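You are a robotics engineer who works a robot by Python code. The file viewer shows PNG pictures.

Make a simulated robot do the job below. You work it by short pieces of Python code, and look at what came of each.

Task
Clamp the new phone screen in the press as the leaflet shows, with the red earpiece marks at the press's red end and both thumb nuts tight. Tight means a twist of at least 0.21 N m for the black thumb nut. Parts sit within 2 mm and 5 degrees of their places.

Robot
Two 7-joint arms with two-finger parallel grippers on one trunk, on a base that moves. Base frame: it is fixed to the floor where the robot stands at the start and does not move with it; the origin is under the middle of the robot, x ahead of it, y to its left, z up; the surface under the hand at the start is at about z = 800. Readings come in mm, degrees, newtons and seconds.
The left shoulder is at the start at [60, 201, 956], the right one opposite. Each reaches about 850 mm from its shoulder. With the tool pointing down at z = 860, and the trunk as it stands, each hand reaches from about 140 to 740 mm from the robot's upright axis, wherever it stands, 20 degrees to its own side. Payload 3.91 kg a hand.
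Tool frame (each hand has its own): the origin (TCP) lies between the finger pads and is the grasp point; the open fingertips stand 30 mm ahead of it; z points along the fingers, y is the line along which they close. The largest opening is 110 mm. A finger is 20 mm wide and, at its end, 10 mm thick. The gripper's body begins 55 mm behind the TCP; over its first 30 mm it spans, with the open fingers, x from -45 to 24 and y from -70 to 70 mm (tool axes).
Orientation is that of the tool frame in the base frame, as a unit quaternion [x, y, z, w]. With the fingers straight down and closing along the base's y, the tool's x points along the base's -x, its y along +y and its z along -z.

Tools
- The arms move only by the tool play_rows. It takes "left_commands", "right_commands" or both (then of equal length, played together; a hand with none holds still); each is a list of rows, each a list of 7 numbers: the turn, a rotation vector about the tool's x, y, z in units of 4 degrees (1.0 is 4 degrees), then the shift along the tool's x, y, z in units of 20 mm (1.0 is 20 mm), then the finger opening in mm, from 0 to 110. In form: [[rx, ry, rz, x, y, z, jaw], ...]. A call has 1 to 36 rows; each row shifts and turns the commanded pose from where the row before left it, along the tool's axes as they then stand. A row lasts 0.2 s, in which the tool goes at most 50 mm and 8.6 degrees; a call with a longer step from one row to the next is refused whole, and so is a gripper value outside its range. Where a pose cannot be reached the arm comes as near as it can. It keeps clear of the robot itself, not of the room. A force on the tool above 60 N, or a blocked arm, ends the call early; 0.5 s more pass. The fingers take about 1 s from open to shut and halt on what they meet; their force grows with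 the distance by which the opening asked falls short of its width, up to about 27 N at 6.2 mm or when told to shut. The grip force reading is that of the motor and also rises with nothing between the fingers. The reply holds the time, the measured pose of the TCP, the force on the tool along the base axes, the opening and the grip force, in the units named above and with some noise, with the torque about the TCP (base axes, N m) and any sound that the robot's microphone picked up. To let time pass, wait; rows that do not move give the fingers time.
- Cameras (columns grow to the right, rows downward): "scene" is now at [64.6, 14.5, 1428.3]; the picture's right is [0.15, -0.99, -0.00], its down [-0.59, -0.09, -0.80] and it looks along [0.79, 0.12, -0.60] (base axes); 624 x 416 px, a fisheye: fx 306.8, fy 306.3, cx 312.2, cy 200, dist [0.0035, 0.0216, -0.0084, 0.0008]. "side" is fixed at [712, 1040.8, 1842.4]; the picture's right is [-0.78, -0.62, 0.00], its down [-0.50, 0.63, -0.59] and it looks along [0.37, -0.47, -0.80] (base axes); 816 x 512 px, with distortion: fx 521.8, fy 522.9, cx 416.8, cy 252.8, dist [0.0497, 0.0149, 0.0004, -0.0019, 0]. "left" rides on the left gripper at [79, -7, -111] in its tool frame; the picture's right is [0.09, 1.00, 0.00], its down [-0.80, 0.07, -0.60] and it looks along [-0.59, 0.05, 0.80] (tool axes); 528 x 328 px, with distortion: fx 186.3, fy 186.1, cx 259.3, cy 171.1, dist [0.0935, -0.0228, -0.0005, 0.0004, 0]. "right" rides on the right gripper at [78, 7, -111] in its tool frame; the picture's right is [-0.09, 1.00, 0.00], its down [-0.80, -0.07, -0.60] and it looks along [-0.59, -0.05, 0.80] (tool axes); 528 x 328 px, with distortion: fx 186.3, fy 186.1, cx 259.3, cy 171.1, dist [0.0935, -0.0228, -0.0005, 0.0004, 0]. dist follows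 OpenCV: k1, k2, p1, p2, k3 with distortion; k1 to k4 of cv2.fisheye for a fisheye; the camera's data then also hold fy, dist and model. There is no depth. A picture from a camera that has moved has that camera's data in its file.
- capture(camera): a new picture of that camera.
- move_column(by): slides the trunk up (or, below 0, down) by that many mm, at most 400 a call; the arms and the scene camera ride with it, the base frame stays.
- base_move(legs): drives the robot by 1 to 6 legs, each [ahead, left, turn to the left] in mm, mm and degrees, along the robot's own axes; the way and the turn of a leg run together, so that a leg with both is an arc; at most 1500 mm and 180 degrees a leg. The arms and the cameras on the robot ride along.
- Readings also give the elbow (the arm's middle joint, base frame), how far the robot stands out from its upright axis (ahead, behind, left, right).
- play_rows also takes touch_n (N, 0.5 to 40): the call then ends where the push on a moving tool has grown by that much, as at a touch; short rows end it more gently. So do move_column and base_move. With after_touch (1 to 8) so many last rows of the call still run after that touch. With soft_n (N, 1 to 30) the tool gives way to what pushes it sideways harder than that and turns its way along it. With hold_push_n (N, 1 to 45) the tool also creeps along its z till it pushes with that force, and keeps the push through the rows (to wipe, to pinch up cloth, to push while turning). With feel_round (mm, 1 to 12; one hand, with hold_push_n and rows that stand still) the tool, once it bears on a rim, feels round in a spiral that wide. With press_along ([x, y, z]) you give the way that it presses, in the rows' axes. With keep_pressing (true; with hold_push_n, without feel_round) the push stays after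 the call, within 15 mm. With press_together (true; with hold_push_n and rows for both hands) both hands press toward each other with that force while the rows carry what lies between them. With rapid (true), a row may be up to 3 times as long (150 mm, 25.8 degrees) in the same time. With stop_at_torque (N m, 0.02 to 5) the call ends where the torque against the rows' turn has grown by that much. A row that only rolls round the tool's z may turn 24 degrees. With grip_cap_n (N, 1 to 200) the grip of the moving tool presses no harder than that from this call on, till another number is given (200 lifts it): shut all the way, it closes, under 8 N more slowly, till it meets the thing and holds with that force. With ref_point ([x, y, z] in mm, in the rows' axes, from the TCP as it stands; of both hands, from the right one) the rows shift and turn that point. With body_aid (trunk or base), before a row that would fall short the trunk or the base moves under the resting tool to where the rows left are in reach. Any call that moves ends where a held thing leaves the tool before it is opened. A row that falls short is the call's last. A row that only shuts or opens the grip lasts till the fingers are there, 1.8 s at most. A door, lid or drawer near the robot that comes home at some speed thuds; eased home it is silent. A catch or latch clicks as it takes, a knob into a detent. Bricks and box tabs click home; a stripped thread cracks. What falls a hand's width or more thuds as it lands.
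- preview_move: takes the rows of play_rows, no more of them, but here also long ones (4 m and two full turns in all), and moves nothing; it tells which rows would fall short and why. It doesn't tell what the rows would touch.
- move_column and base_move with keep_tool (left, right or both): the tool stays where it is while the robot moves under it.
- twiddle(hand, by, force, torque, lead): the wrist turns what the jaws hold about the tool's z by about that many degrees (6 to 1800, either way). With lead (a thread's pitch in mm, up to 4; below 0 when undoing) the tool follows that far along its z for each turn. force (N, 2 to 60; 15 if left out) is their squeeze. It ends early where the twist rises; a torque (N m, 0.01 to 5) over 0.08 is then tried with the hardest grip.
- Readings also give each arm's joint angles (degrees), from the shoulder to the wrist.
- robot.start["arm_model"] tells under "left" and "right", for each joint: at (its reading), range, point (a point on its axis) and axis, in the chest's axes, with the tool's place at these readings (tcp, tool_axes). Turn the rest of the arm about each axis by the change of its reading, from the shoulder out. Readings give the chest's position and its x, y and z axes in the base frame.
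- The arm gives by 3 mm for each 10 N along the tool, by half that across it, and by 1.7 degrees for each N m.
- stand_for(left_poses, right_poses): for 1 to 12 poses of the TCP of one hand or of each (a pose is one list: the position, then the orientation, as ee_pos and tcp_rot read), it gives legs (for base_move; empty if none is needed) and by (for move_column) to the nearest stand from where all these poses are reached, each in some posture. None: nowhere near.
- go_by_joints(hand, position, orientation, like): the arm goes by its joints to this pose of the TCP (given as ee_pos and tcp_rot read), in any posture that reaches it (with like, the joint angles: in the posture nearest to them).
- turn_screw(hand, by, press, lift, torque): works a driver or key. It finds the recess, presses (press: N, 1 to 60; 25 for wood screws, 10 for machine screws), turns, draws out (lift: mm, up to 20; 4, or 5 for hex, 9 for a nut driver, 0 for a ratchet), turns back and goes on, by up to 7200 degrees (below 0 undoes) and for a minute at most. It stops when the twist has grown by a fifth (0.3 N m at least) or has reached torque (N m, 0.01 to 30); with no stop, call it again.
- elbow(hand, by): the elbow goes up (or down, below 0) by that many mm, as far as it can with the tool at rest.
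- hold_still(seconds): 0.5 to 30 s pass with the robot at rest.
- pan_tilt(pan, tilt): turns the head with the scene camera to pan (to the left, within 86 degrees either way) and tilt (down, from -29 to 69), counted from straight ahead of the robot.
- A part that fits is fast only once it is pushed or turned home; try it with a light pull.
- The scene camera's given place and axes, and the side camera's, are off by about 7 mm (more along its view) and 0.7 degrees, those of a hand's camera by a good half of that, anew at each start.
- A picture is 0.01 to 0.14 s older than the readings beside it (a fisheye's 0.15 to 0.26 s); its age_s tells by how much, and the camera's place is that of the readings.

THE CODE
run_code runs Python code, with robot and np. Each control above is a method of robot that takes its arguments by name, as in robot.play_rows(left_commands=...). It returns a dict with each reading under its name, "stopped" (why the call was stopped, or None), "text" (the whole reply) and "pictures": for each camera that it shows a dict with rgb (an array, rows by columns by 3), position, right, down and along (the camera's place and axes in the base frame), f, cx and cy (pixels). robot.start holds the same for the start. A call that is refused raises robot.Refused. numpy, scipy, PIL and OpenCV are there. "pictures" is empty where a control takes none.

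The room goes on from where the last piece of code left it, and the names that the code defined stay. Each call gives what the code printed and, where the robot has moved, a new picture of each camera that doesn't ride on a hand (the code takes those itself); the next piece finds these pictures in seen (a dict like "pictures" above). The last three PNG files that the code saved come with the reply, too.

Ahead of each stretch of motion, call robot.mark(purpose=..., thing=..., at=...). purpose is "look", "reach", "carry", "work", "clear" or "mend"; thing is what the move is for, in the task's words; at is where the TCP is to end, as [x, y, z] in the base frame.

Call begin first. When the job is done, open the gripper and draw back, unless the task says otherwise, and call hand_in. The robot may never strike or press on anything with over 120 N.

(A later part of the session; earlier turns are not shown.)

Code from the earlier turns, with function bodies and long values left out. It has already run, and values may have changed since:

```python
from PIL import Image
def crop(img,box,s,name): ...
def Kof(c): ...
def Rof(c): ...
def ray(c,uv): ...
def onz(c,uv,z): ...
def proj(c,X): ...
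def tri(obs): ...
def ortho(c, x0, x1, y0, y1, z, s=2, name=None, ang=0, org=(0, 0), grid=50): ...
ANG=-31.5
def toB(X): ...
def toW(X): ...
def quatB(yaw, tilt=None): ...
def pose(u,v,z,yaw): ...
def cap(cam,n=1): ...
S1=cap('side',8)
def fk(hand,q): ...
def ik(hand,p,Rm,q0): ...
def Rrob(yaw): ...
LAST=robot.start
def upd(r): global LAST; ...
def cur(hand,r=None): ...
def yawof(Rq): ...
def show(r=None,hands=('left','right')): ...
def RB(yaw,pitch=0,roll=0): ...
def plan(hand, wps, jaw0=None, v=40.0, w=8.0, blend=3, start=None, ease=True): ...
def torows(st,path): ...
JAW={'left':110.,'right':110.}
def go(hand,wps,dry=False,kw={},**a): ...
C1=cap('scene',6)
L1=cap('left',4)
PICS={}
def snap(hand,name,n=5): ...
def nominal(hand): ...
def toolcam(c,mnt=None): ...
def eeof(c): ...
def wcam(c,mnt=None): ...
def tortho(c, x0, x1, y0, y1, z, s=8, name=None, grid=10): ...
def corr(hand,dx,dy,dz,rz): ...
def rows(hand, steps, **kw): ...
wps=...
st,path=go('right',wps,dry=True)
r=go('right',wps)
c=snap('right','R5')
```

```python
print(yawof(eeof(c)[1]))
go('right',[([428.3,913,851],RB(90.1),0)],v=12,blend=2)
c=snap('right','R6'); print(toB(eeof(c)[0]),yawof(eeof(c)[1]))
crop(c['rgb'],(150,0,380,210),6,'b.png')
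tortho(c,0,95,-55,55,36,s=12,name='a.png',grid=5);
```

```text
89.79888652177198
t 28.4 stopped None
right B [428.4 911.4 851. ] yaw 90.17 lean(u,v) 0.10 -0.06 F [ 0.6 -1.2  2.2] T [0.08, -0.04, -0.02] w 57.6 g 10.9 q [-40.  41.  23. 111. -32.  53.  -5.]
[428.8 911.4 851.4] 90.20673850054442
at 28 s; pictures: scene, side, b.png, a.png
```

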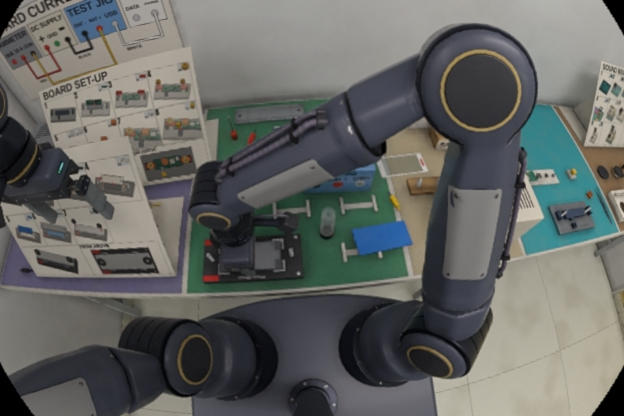

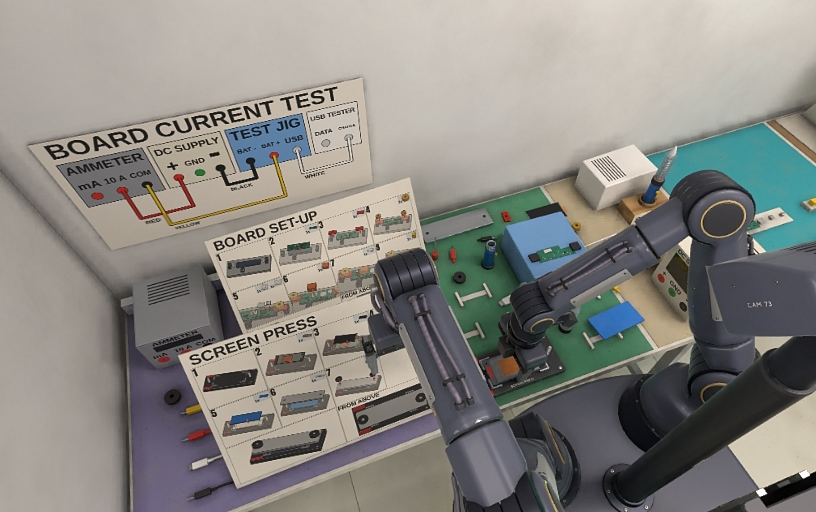

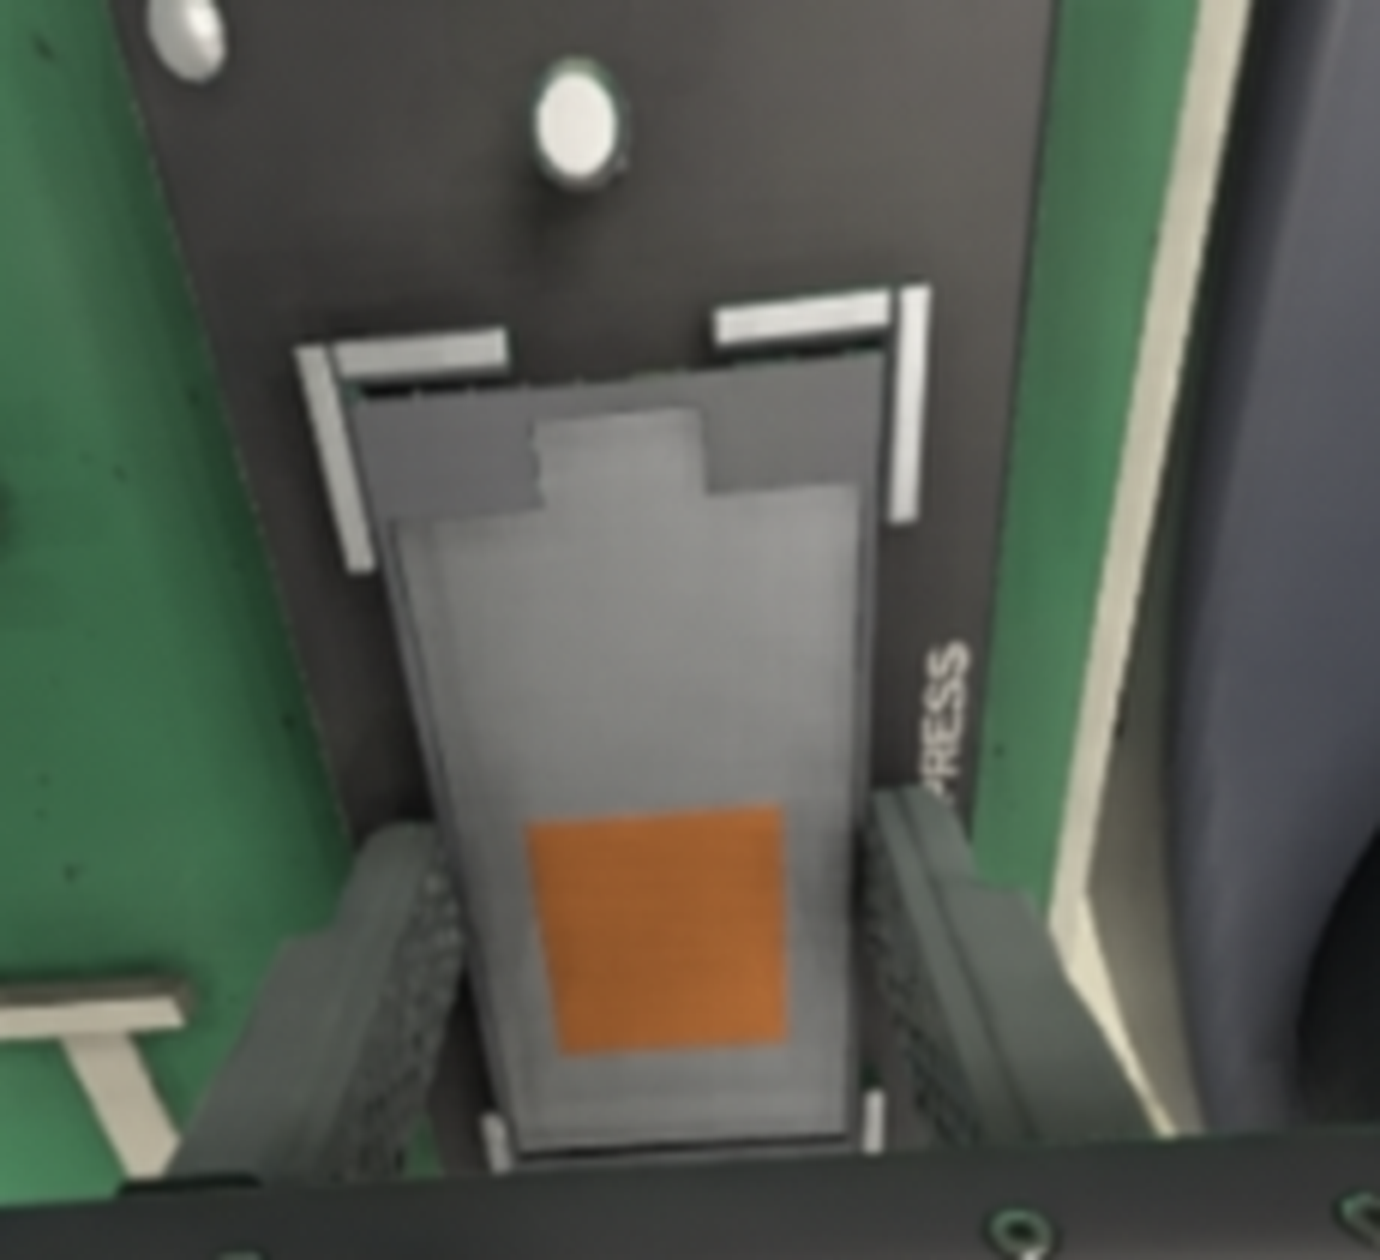

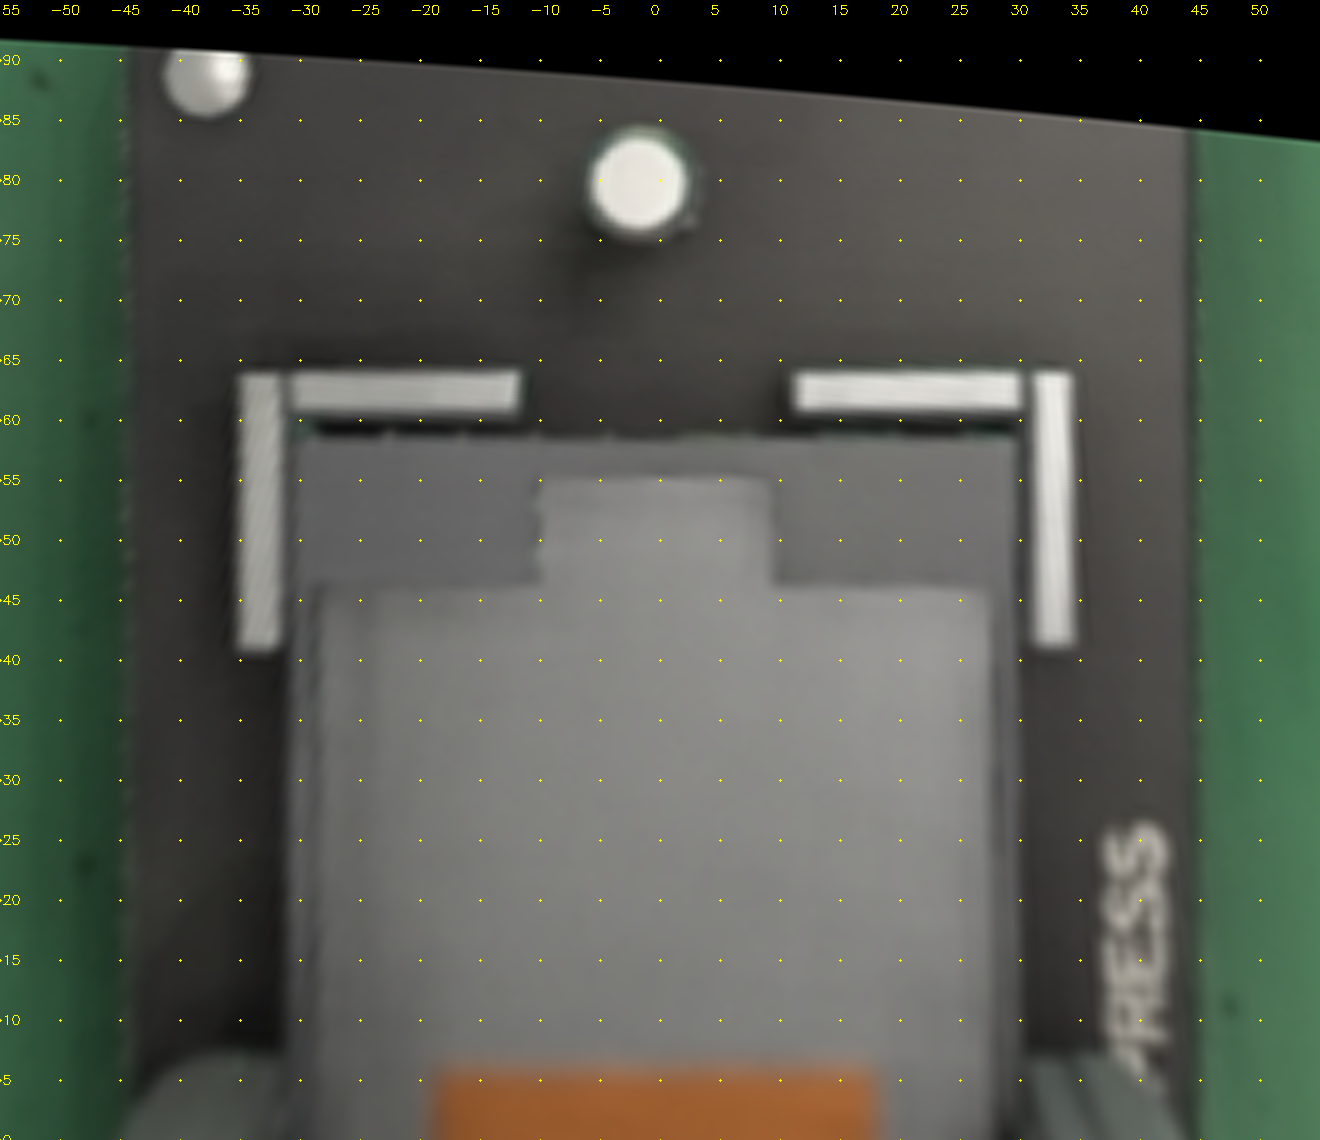

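```python
r=upd(robot.hold_still(seconds=0.5)); show(r,('right',))
c3=PICS['R3']; p,q=eeof(c3)
a=tortho(c3,-70,95,-45,45,p[2]-807,s=7,grid=5); b=tortho(PICS['R6'],-70,95,-45,45,31,s=7,grid=5); d=tortho(PICS['R6'],-70,95,-45,45,24,s=7,grid=5)
Image.fromarray(np.hstack([a,b,d])).save('a.png')
crop(cap('scene',6)['rgb'],(195,220,315,295),10,'b.png')
crop(cap('side',6)['rgb'],(470,320,575,400),10,'c.png')
```

```text
t 28.9 stopped None
right B [428.3 911.5 851. ] yaw 90.17 lean(u,v) 0.10 -0.06 F [ 0.9 -0.4  1.7] T [0.06, -0.02, -0.04] w 57.6 g 10.0 q [-40.  41.  23. 111. -32.  53.  -5.]
at 29 s; pictures: scene, side, a.png, b.png, c.png
```

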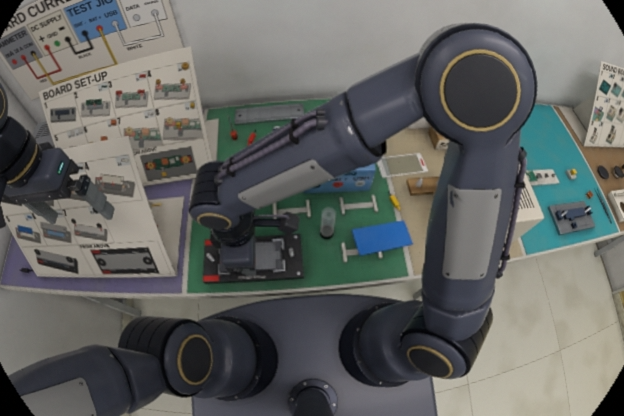

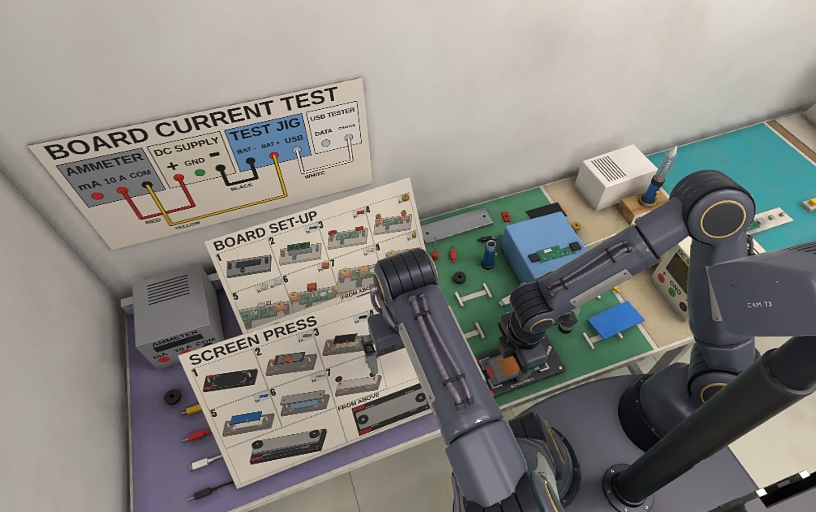

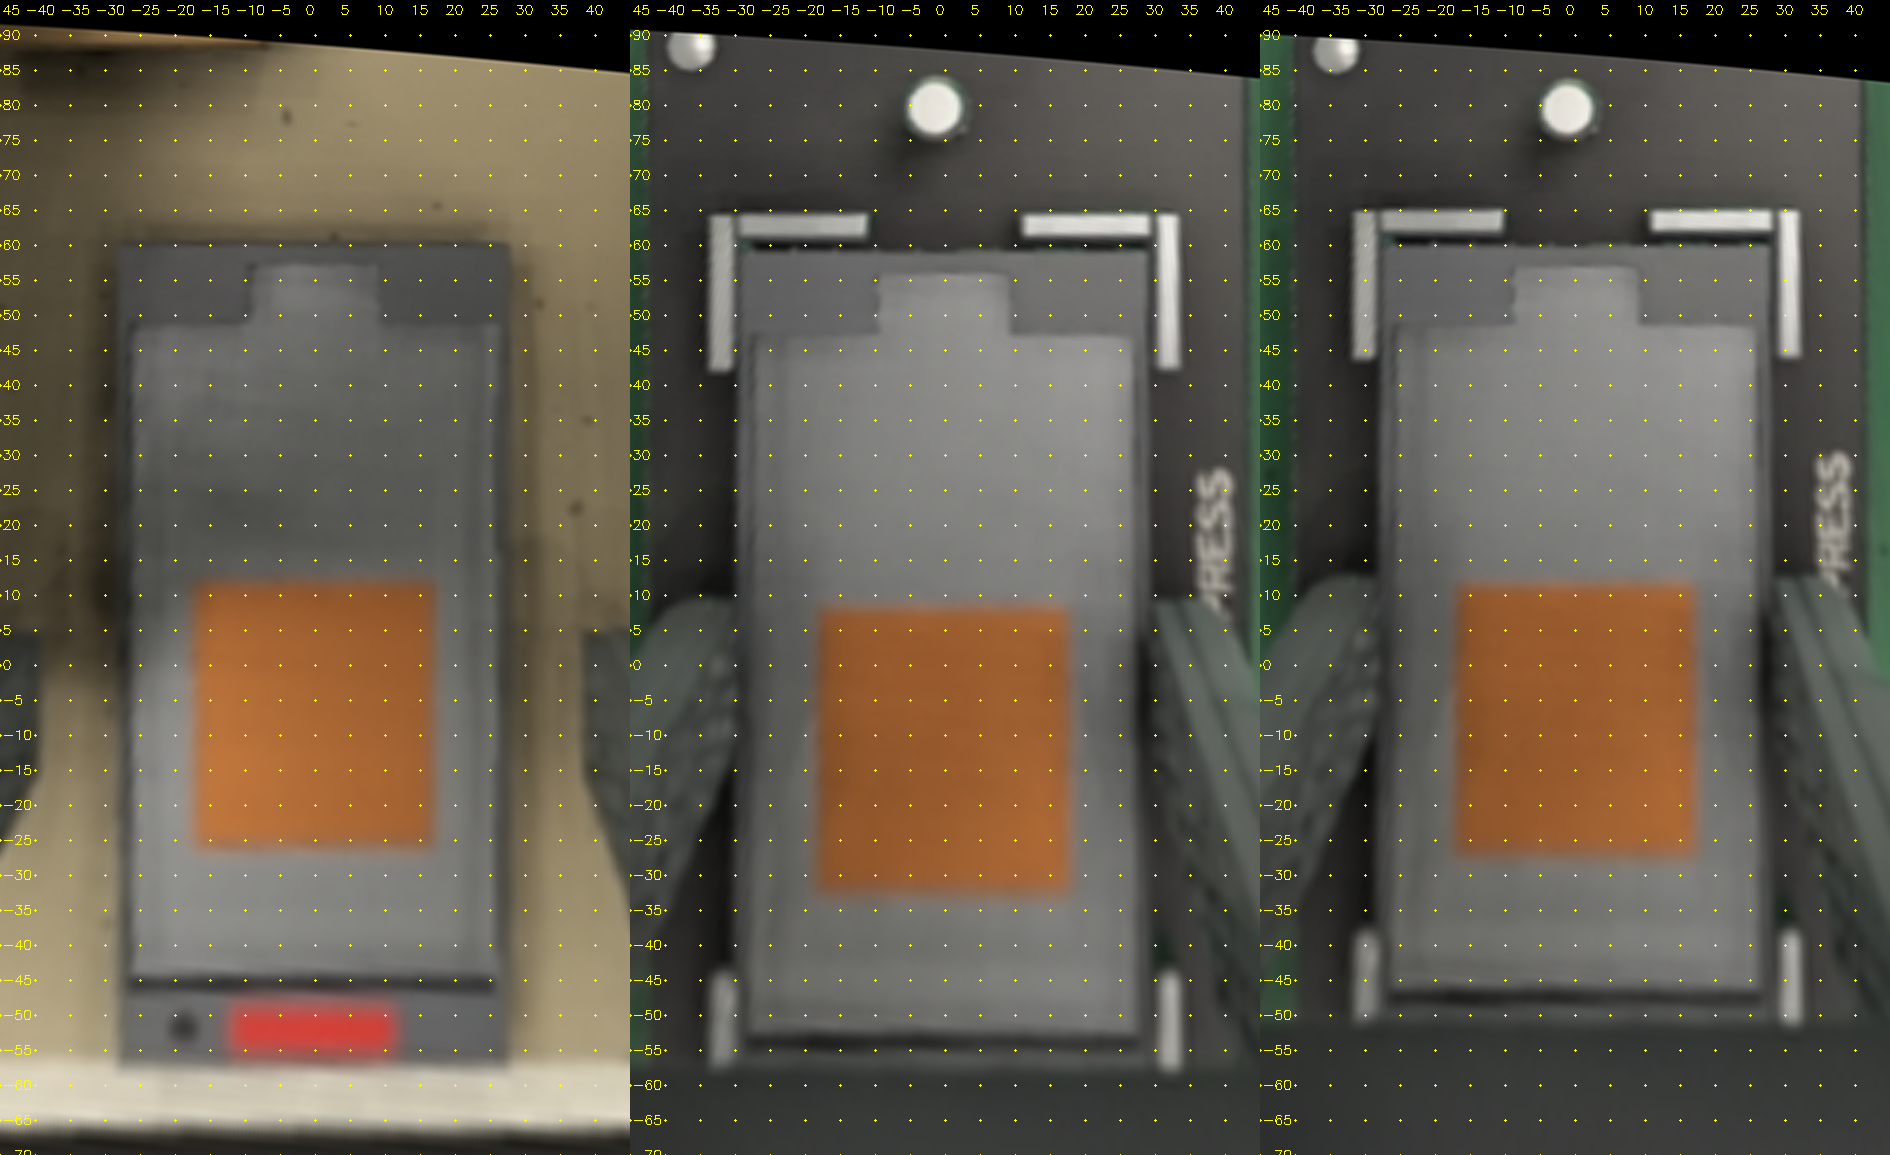

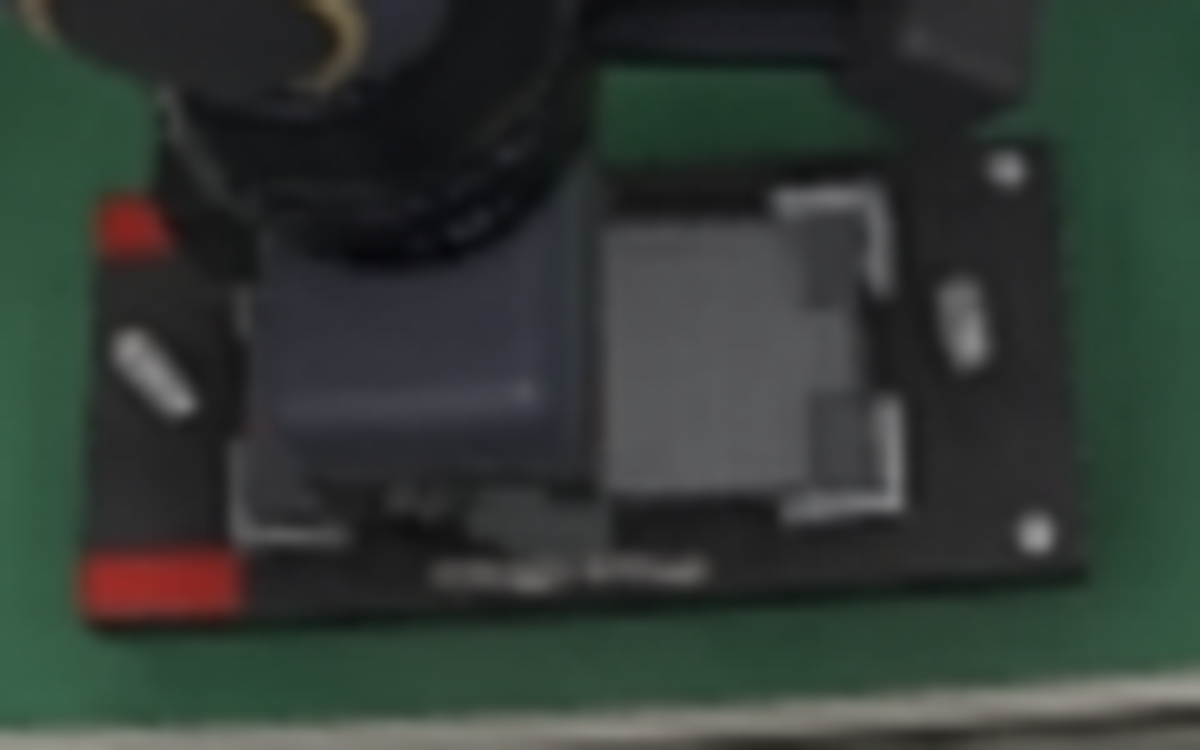

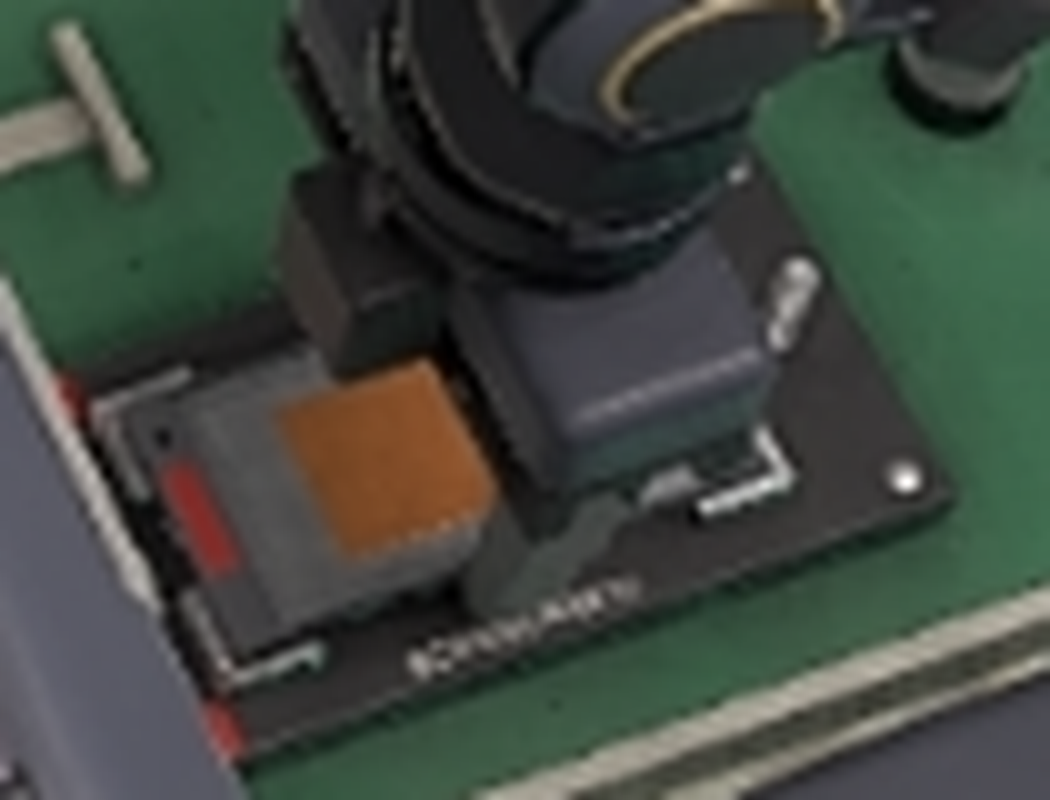

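```python
r=rows('right',[(0.8,0,0,0,0)]+[(0,0,1.2,0,0)]*13,touch_n=4)
c=snap('right','R7'); print(toB(eeof(c)[0]),yawof(eeof(c)[1]))
crop(c['rgb'],(150,0,380,210),6,'b.png')
tortho(c,-55,90,-45,45,27.5,s=8,name='a.png',grid=5);
```

```text
t 30.3 stopped stopped in row 5 (right hand): the force on the tool changed by as much as was asked; the commanded pose now lies on the row's line, as far along as the tool got
right B [427.9 911.5 849.1] yaw 90.22 lean(u,v) 0.09 -0.31 F [ 1.1 -0.7  2.1] T [0.0, 0.0, -0.01] w 57.6 g 10.8 q [-40.  42.  23. 111. -32.  53.  -5.]
[428.5 910.6 850.1] 90.24116948804414
at 30 s; pictures: scene, side, b.png, a.png
```

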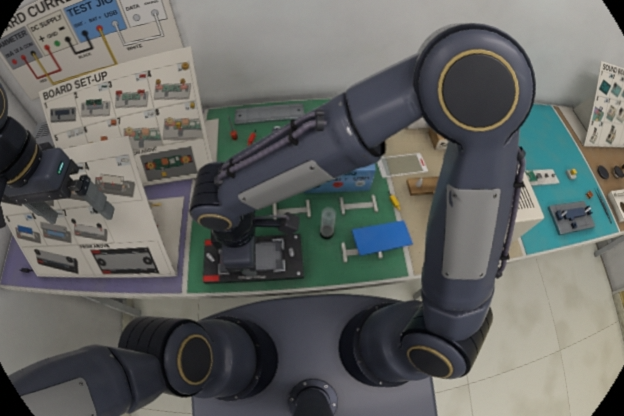

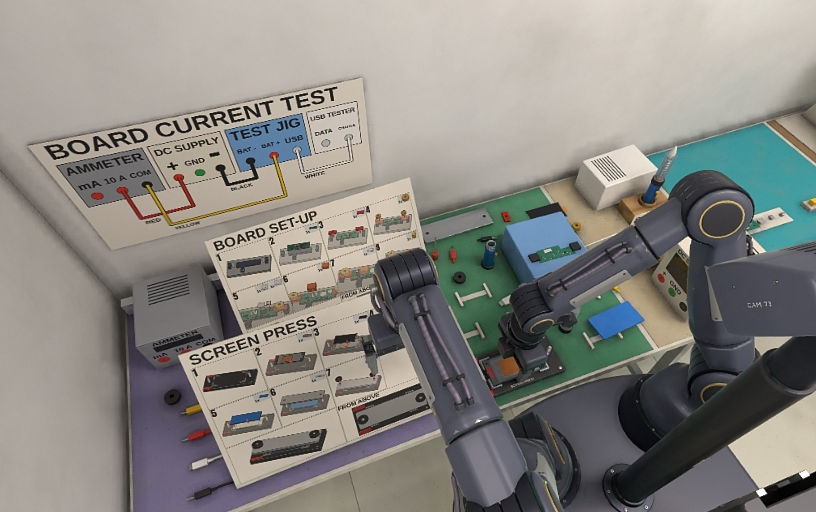

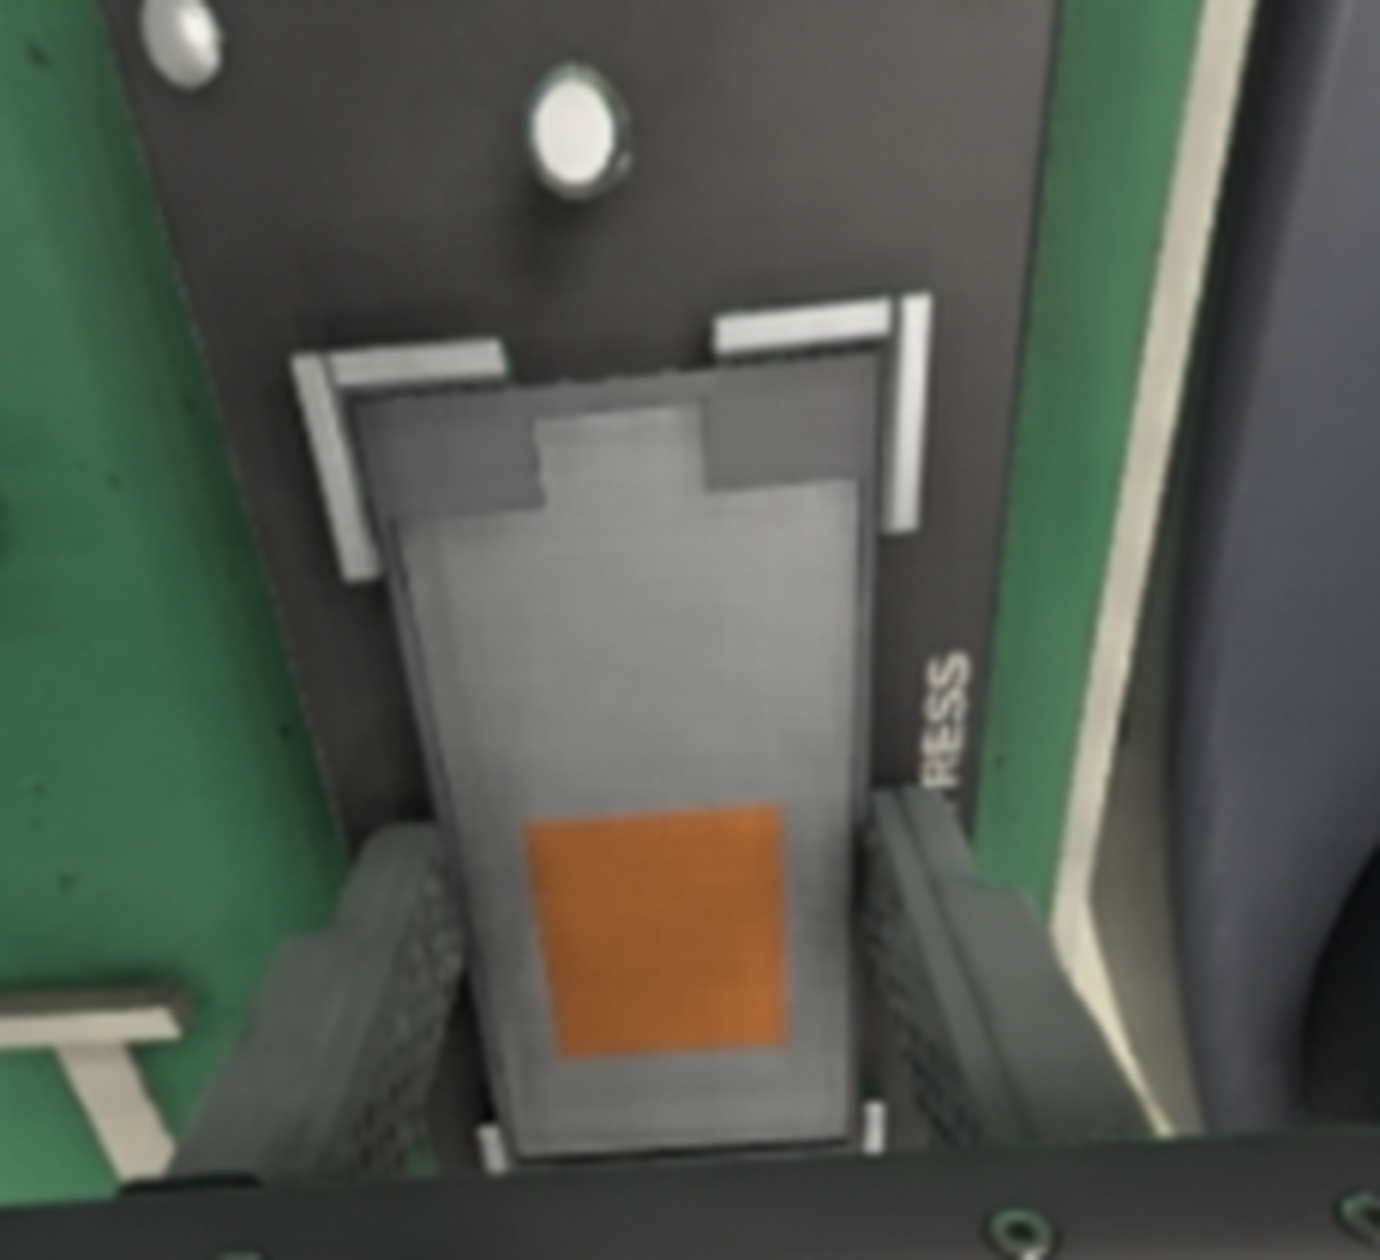

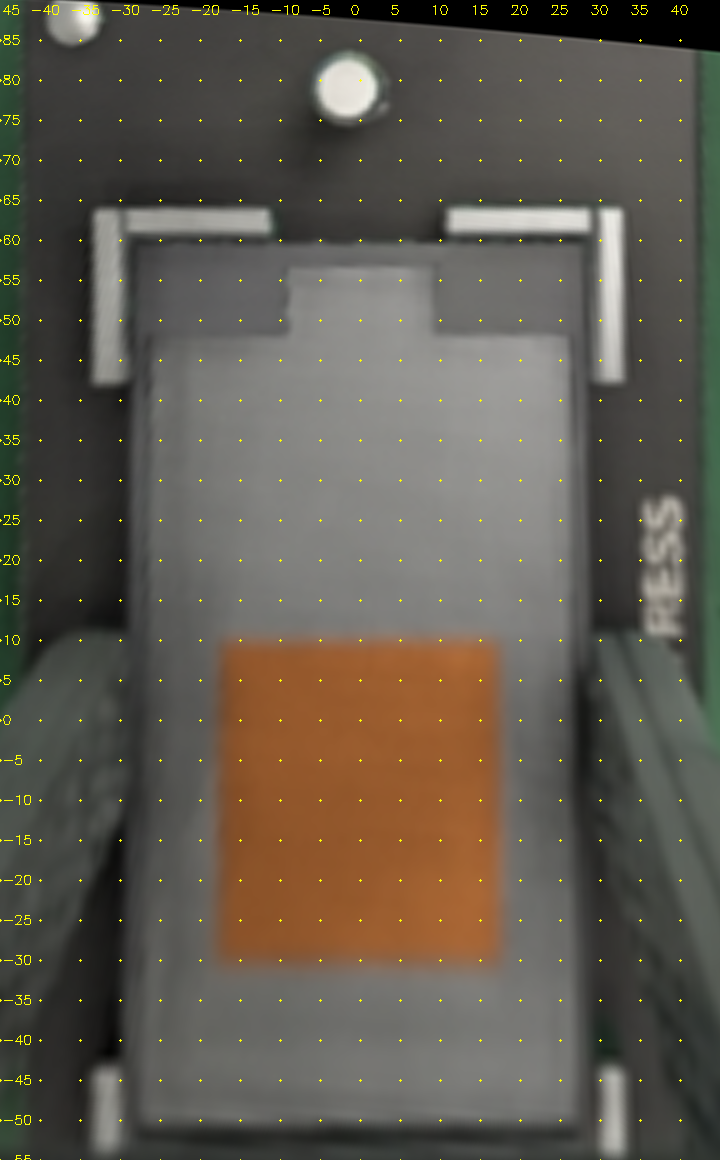

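```python
robot.mark(purpose='work',thing='phone frame, pressed home in the guides',at=list(toW([428,911,841])))
r=rows('right',[(0,0,1.0,0,0)]*11,touch_n=8,soft_n=2)
c=snap('right','R8'); print(toB(eeof(c)[0]),yawof(eeof(c)[1]))
crop(c['rgb'],(150,0,380,210),6,'b.png')
tortho(c,-55,90,-45,45,27.5,s=8,name='a.png',grid=5);
```

```text
t 31.6 stopped stopped in row 5 (right hand): the force on the tool changed by as much as was asked; the commanded pose now lies on the row's line, as far along as the tool got
right B [427.6 911.8 849.5] yaw 90.22 lean(u,v) 0.09 -0.31 F [-0.1 -0.4 -0.2] T [0.01, 0.01, 0.02] w 57.6 g 11.0 q [-40.  42.  23. 111. -32.  53.  -5.]
[428.2 910.9 850.5] 90.24923446757532
at 32 s; pictures: scene, side, b.png, a.png
```

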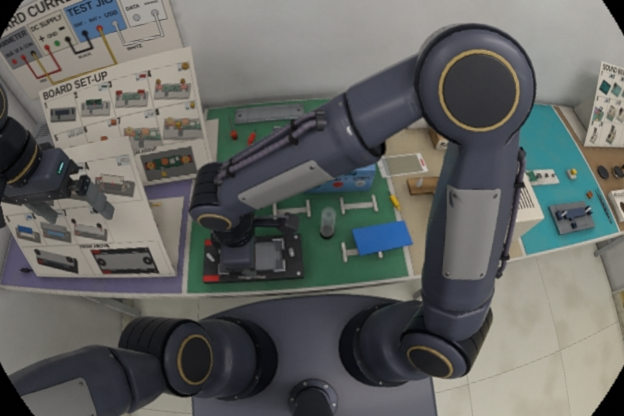

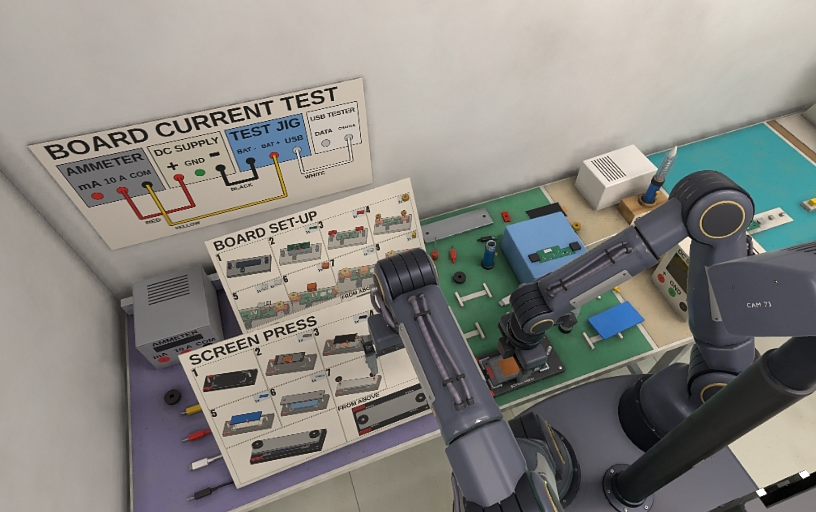

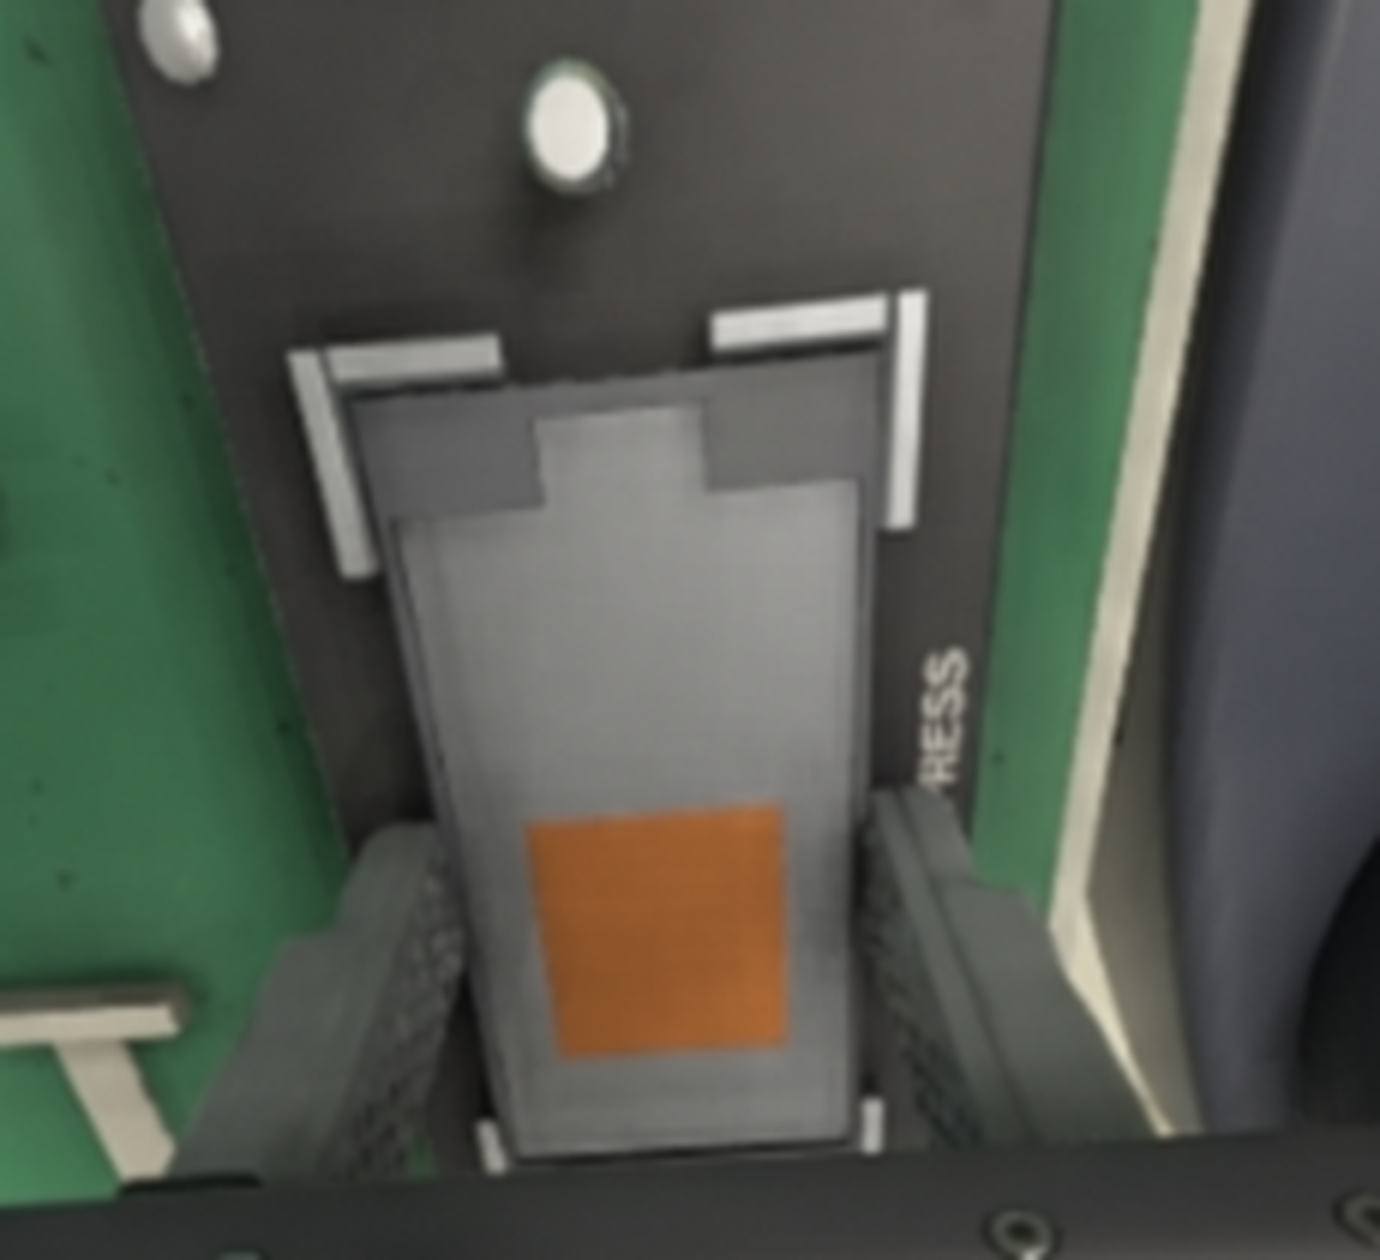

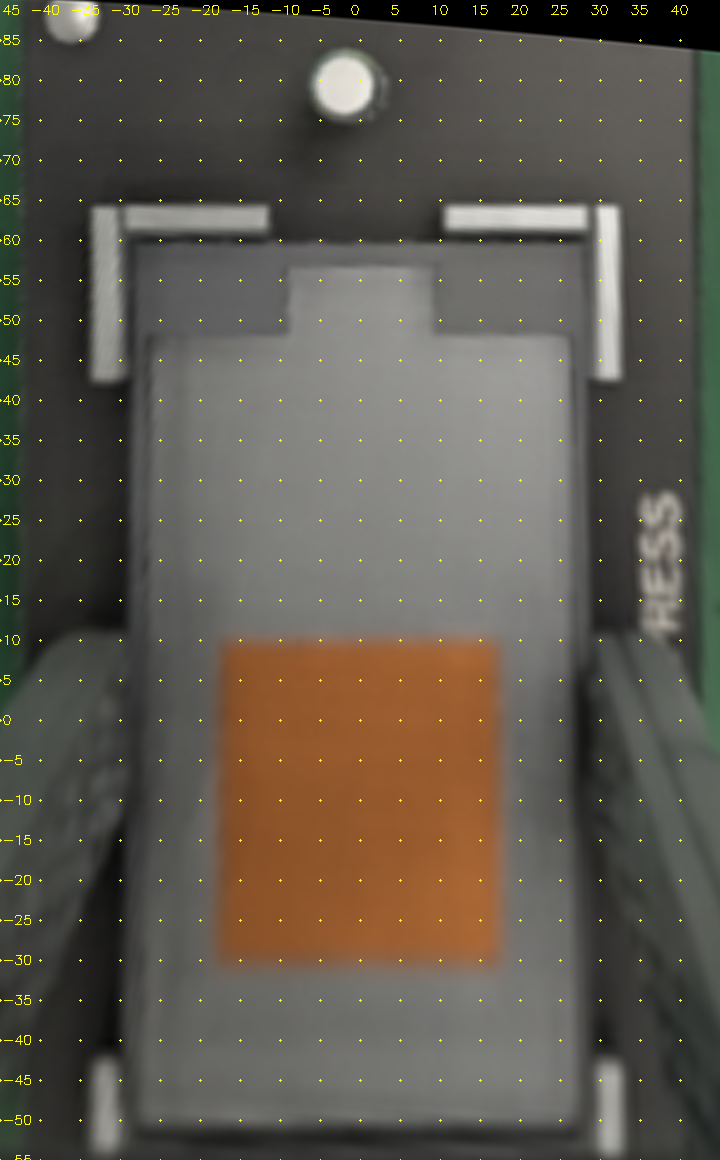

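```python
S2=cap('side',10); C2=cap('scene',10)
a=ortho(S1,385,480,805,1015,823,s=7,grid=10,ang=ANG); b=ortho(S2,385,480,805,1015,823,s=7,grid=10,ang=ANG)
Image.fromarray(np.vstack([a,b])).save('a.png')
a=ortho(C1,380,475,810,1020,823,s=7,grid=10,ang=ANG); b=ortho(C2,380,475,810,1020,823,s=7,grid=10,ang=ANG)
Image.fromarray(np.vstack([a,b])).save('b.png')
L2=snap('left','L2',8)
a=ortho(L1,380,475,810,1020,823,s=7,grid=10,ang=ANG); b=ortho(L2,380,475,810,1020,823,s=7,grid=10,ang=ANG)
Image.fromarray(np.vstack([a,b])).save('c.png')
```

```text
at 32 s; pictures: a.png, b.png, c.png
```

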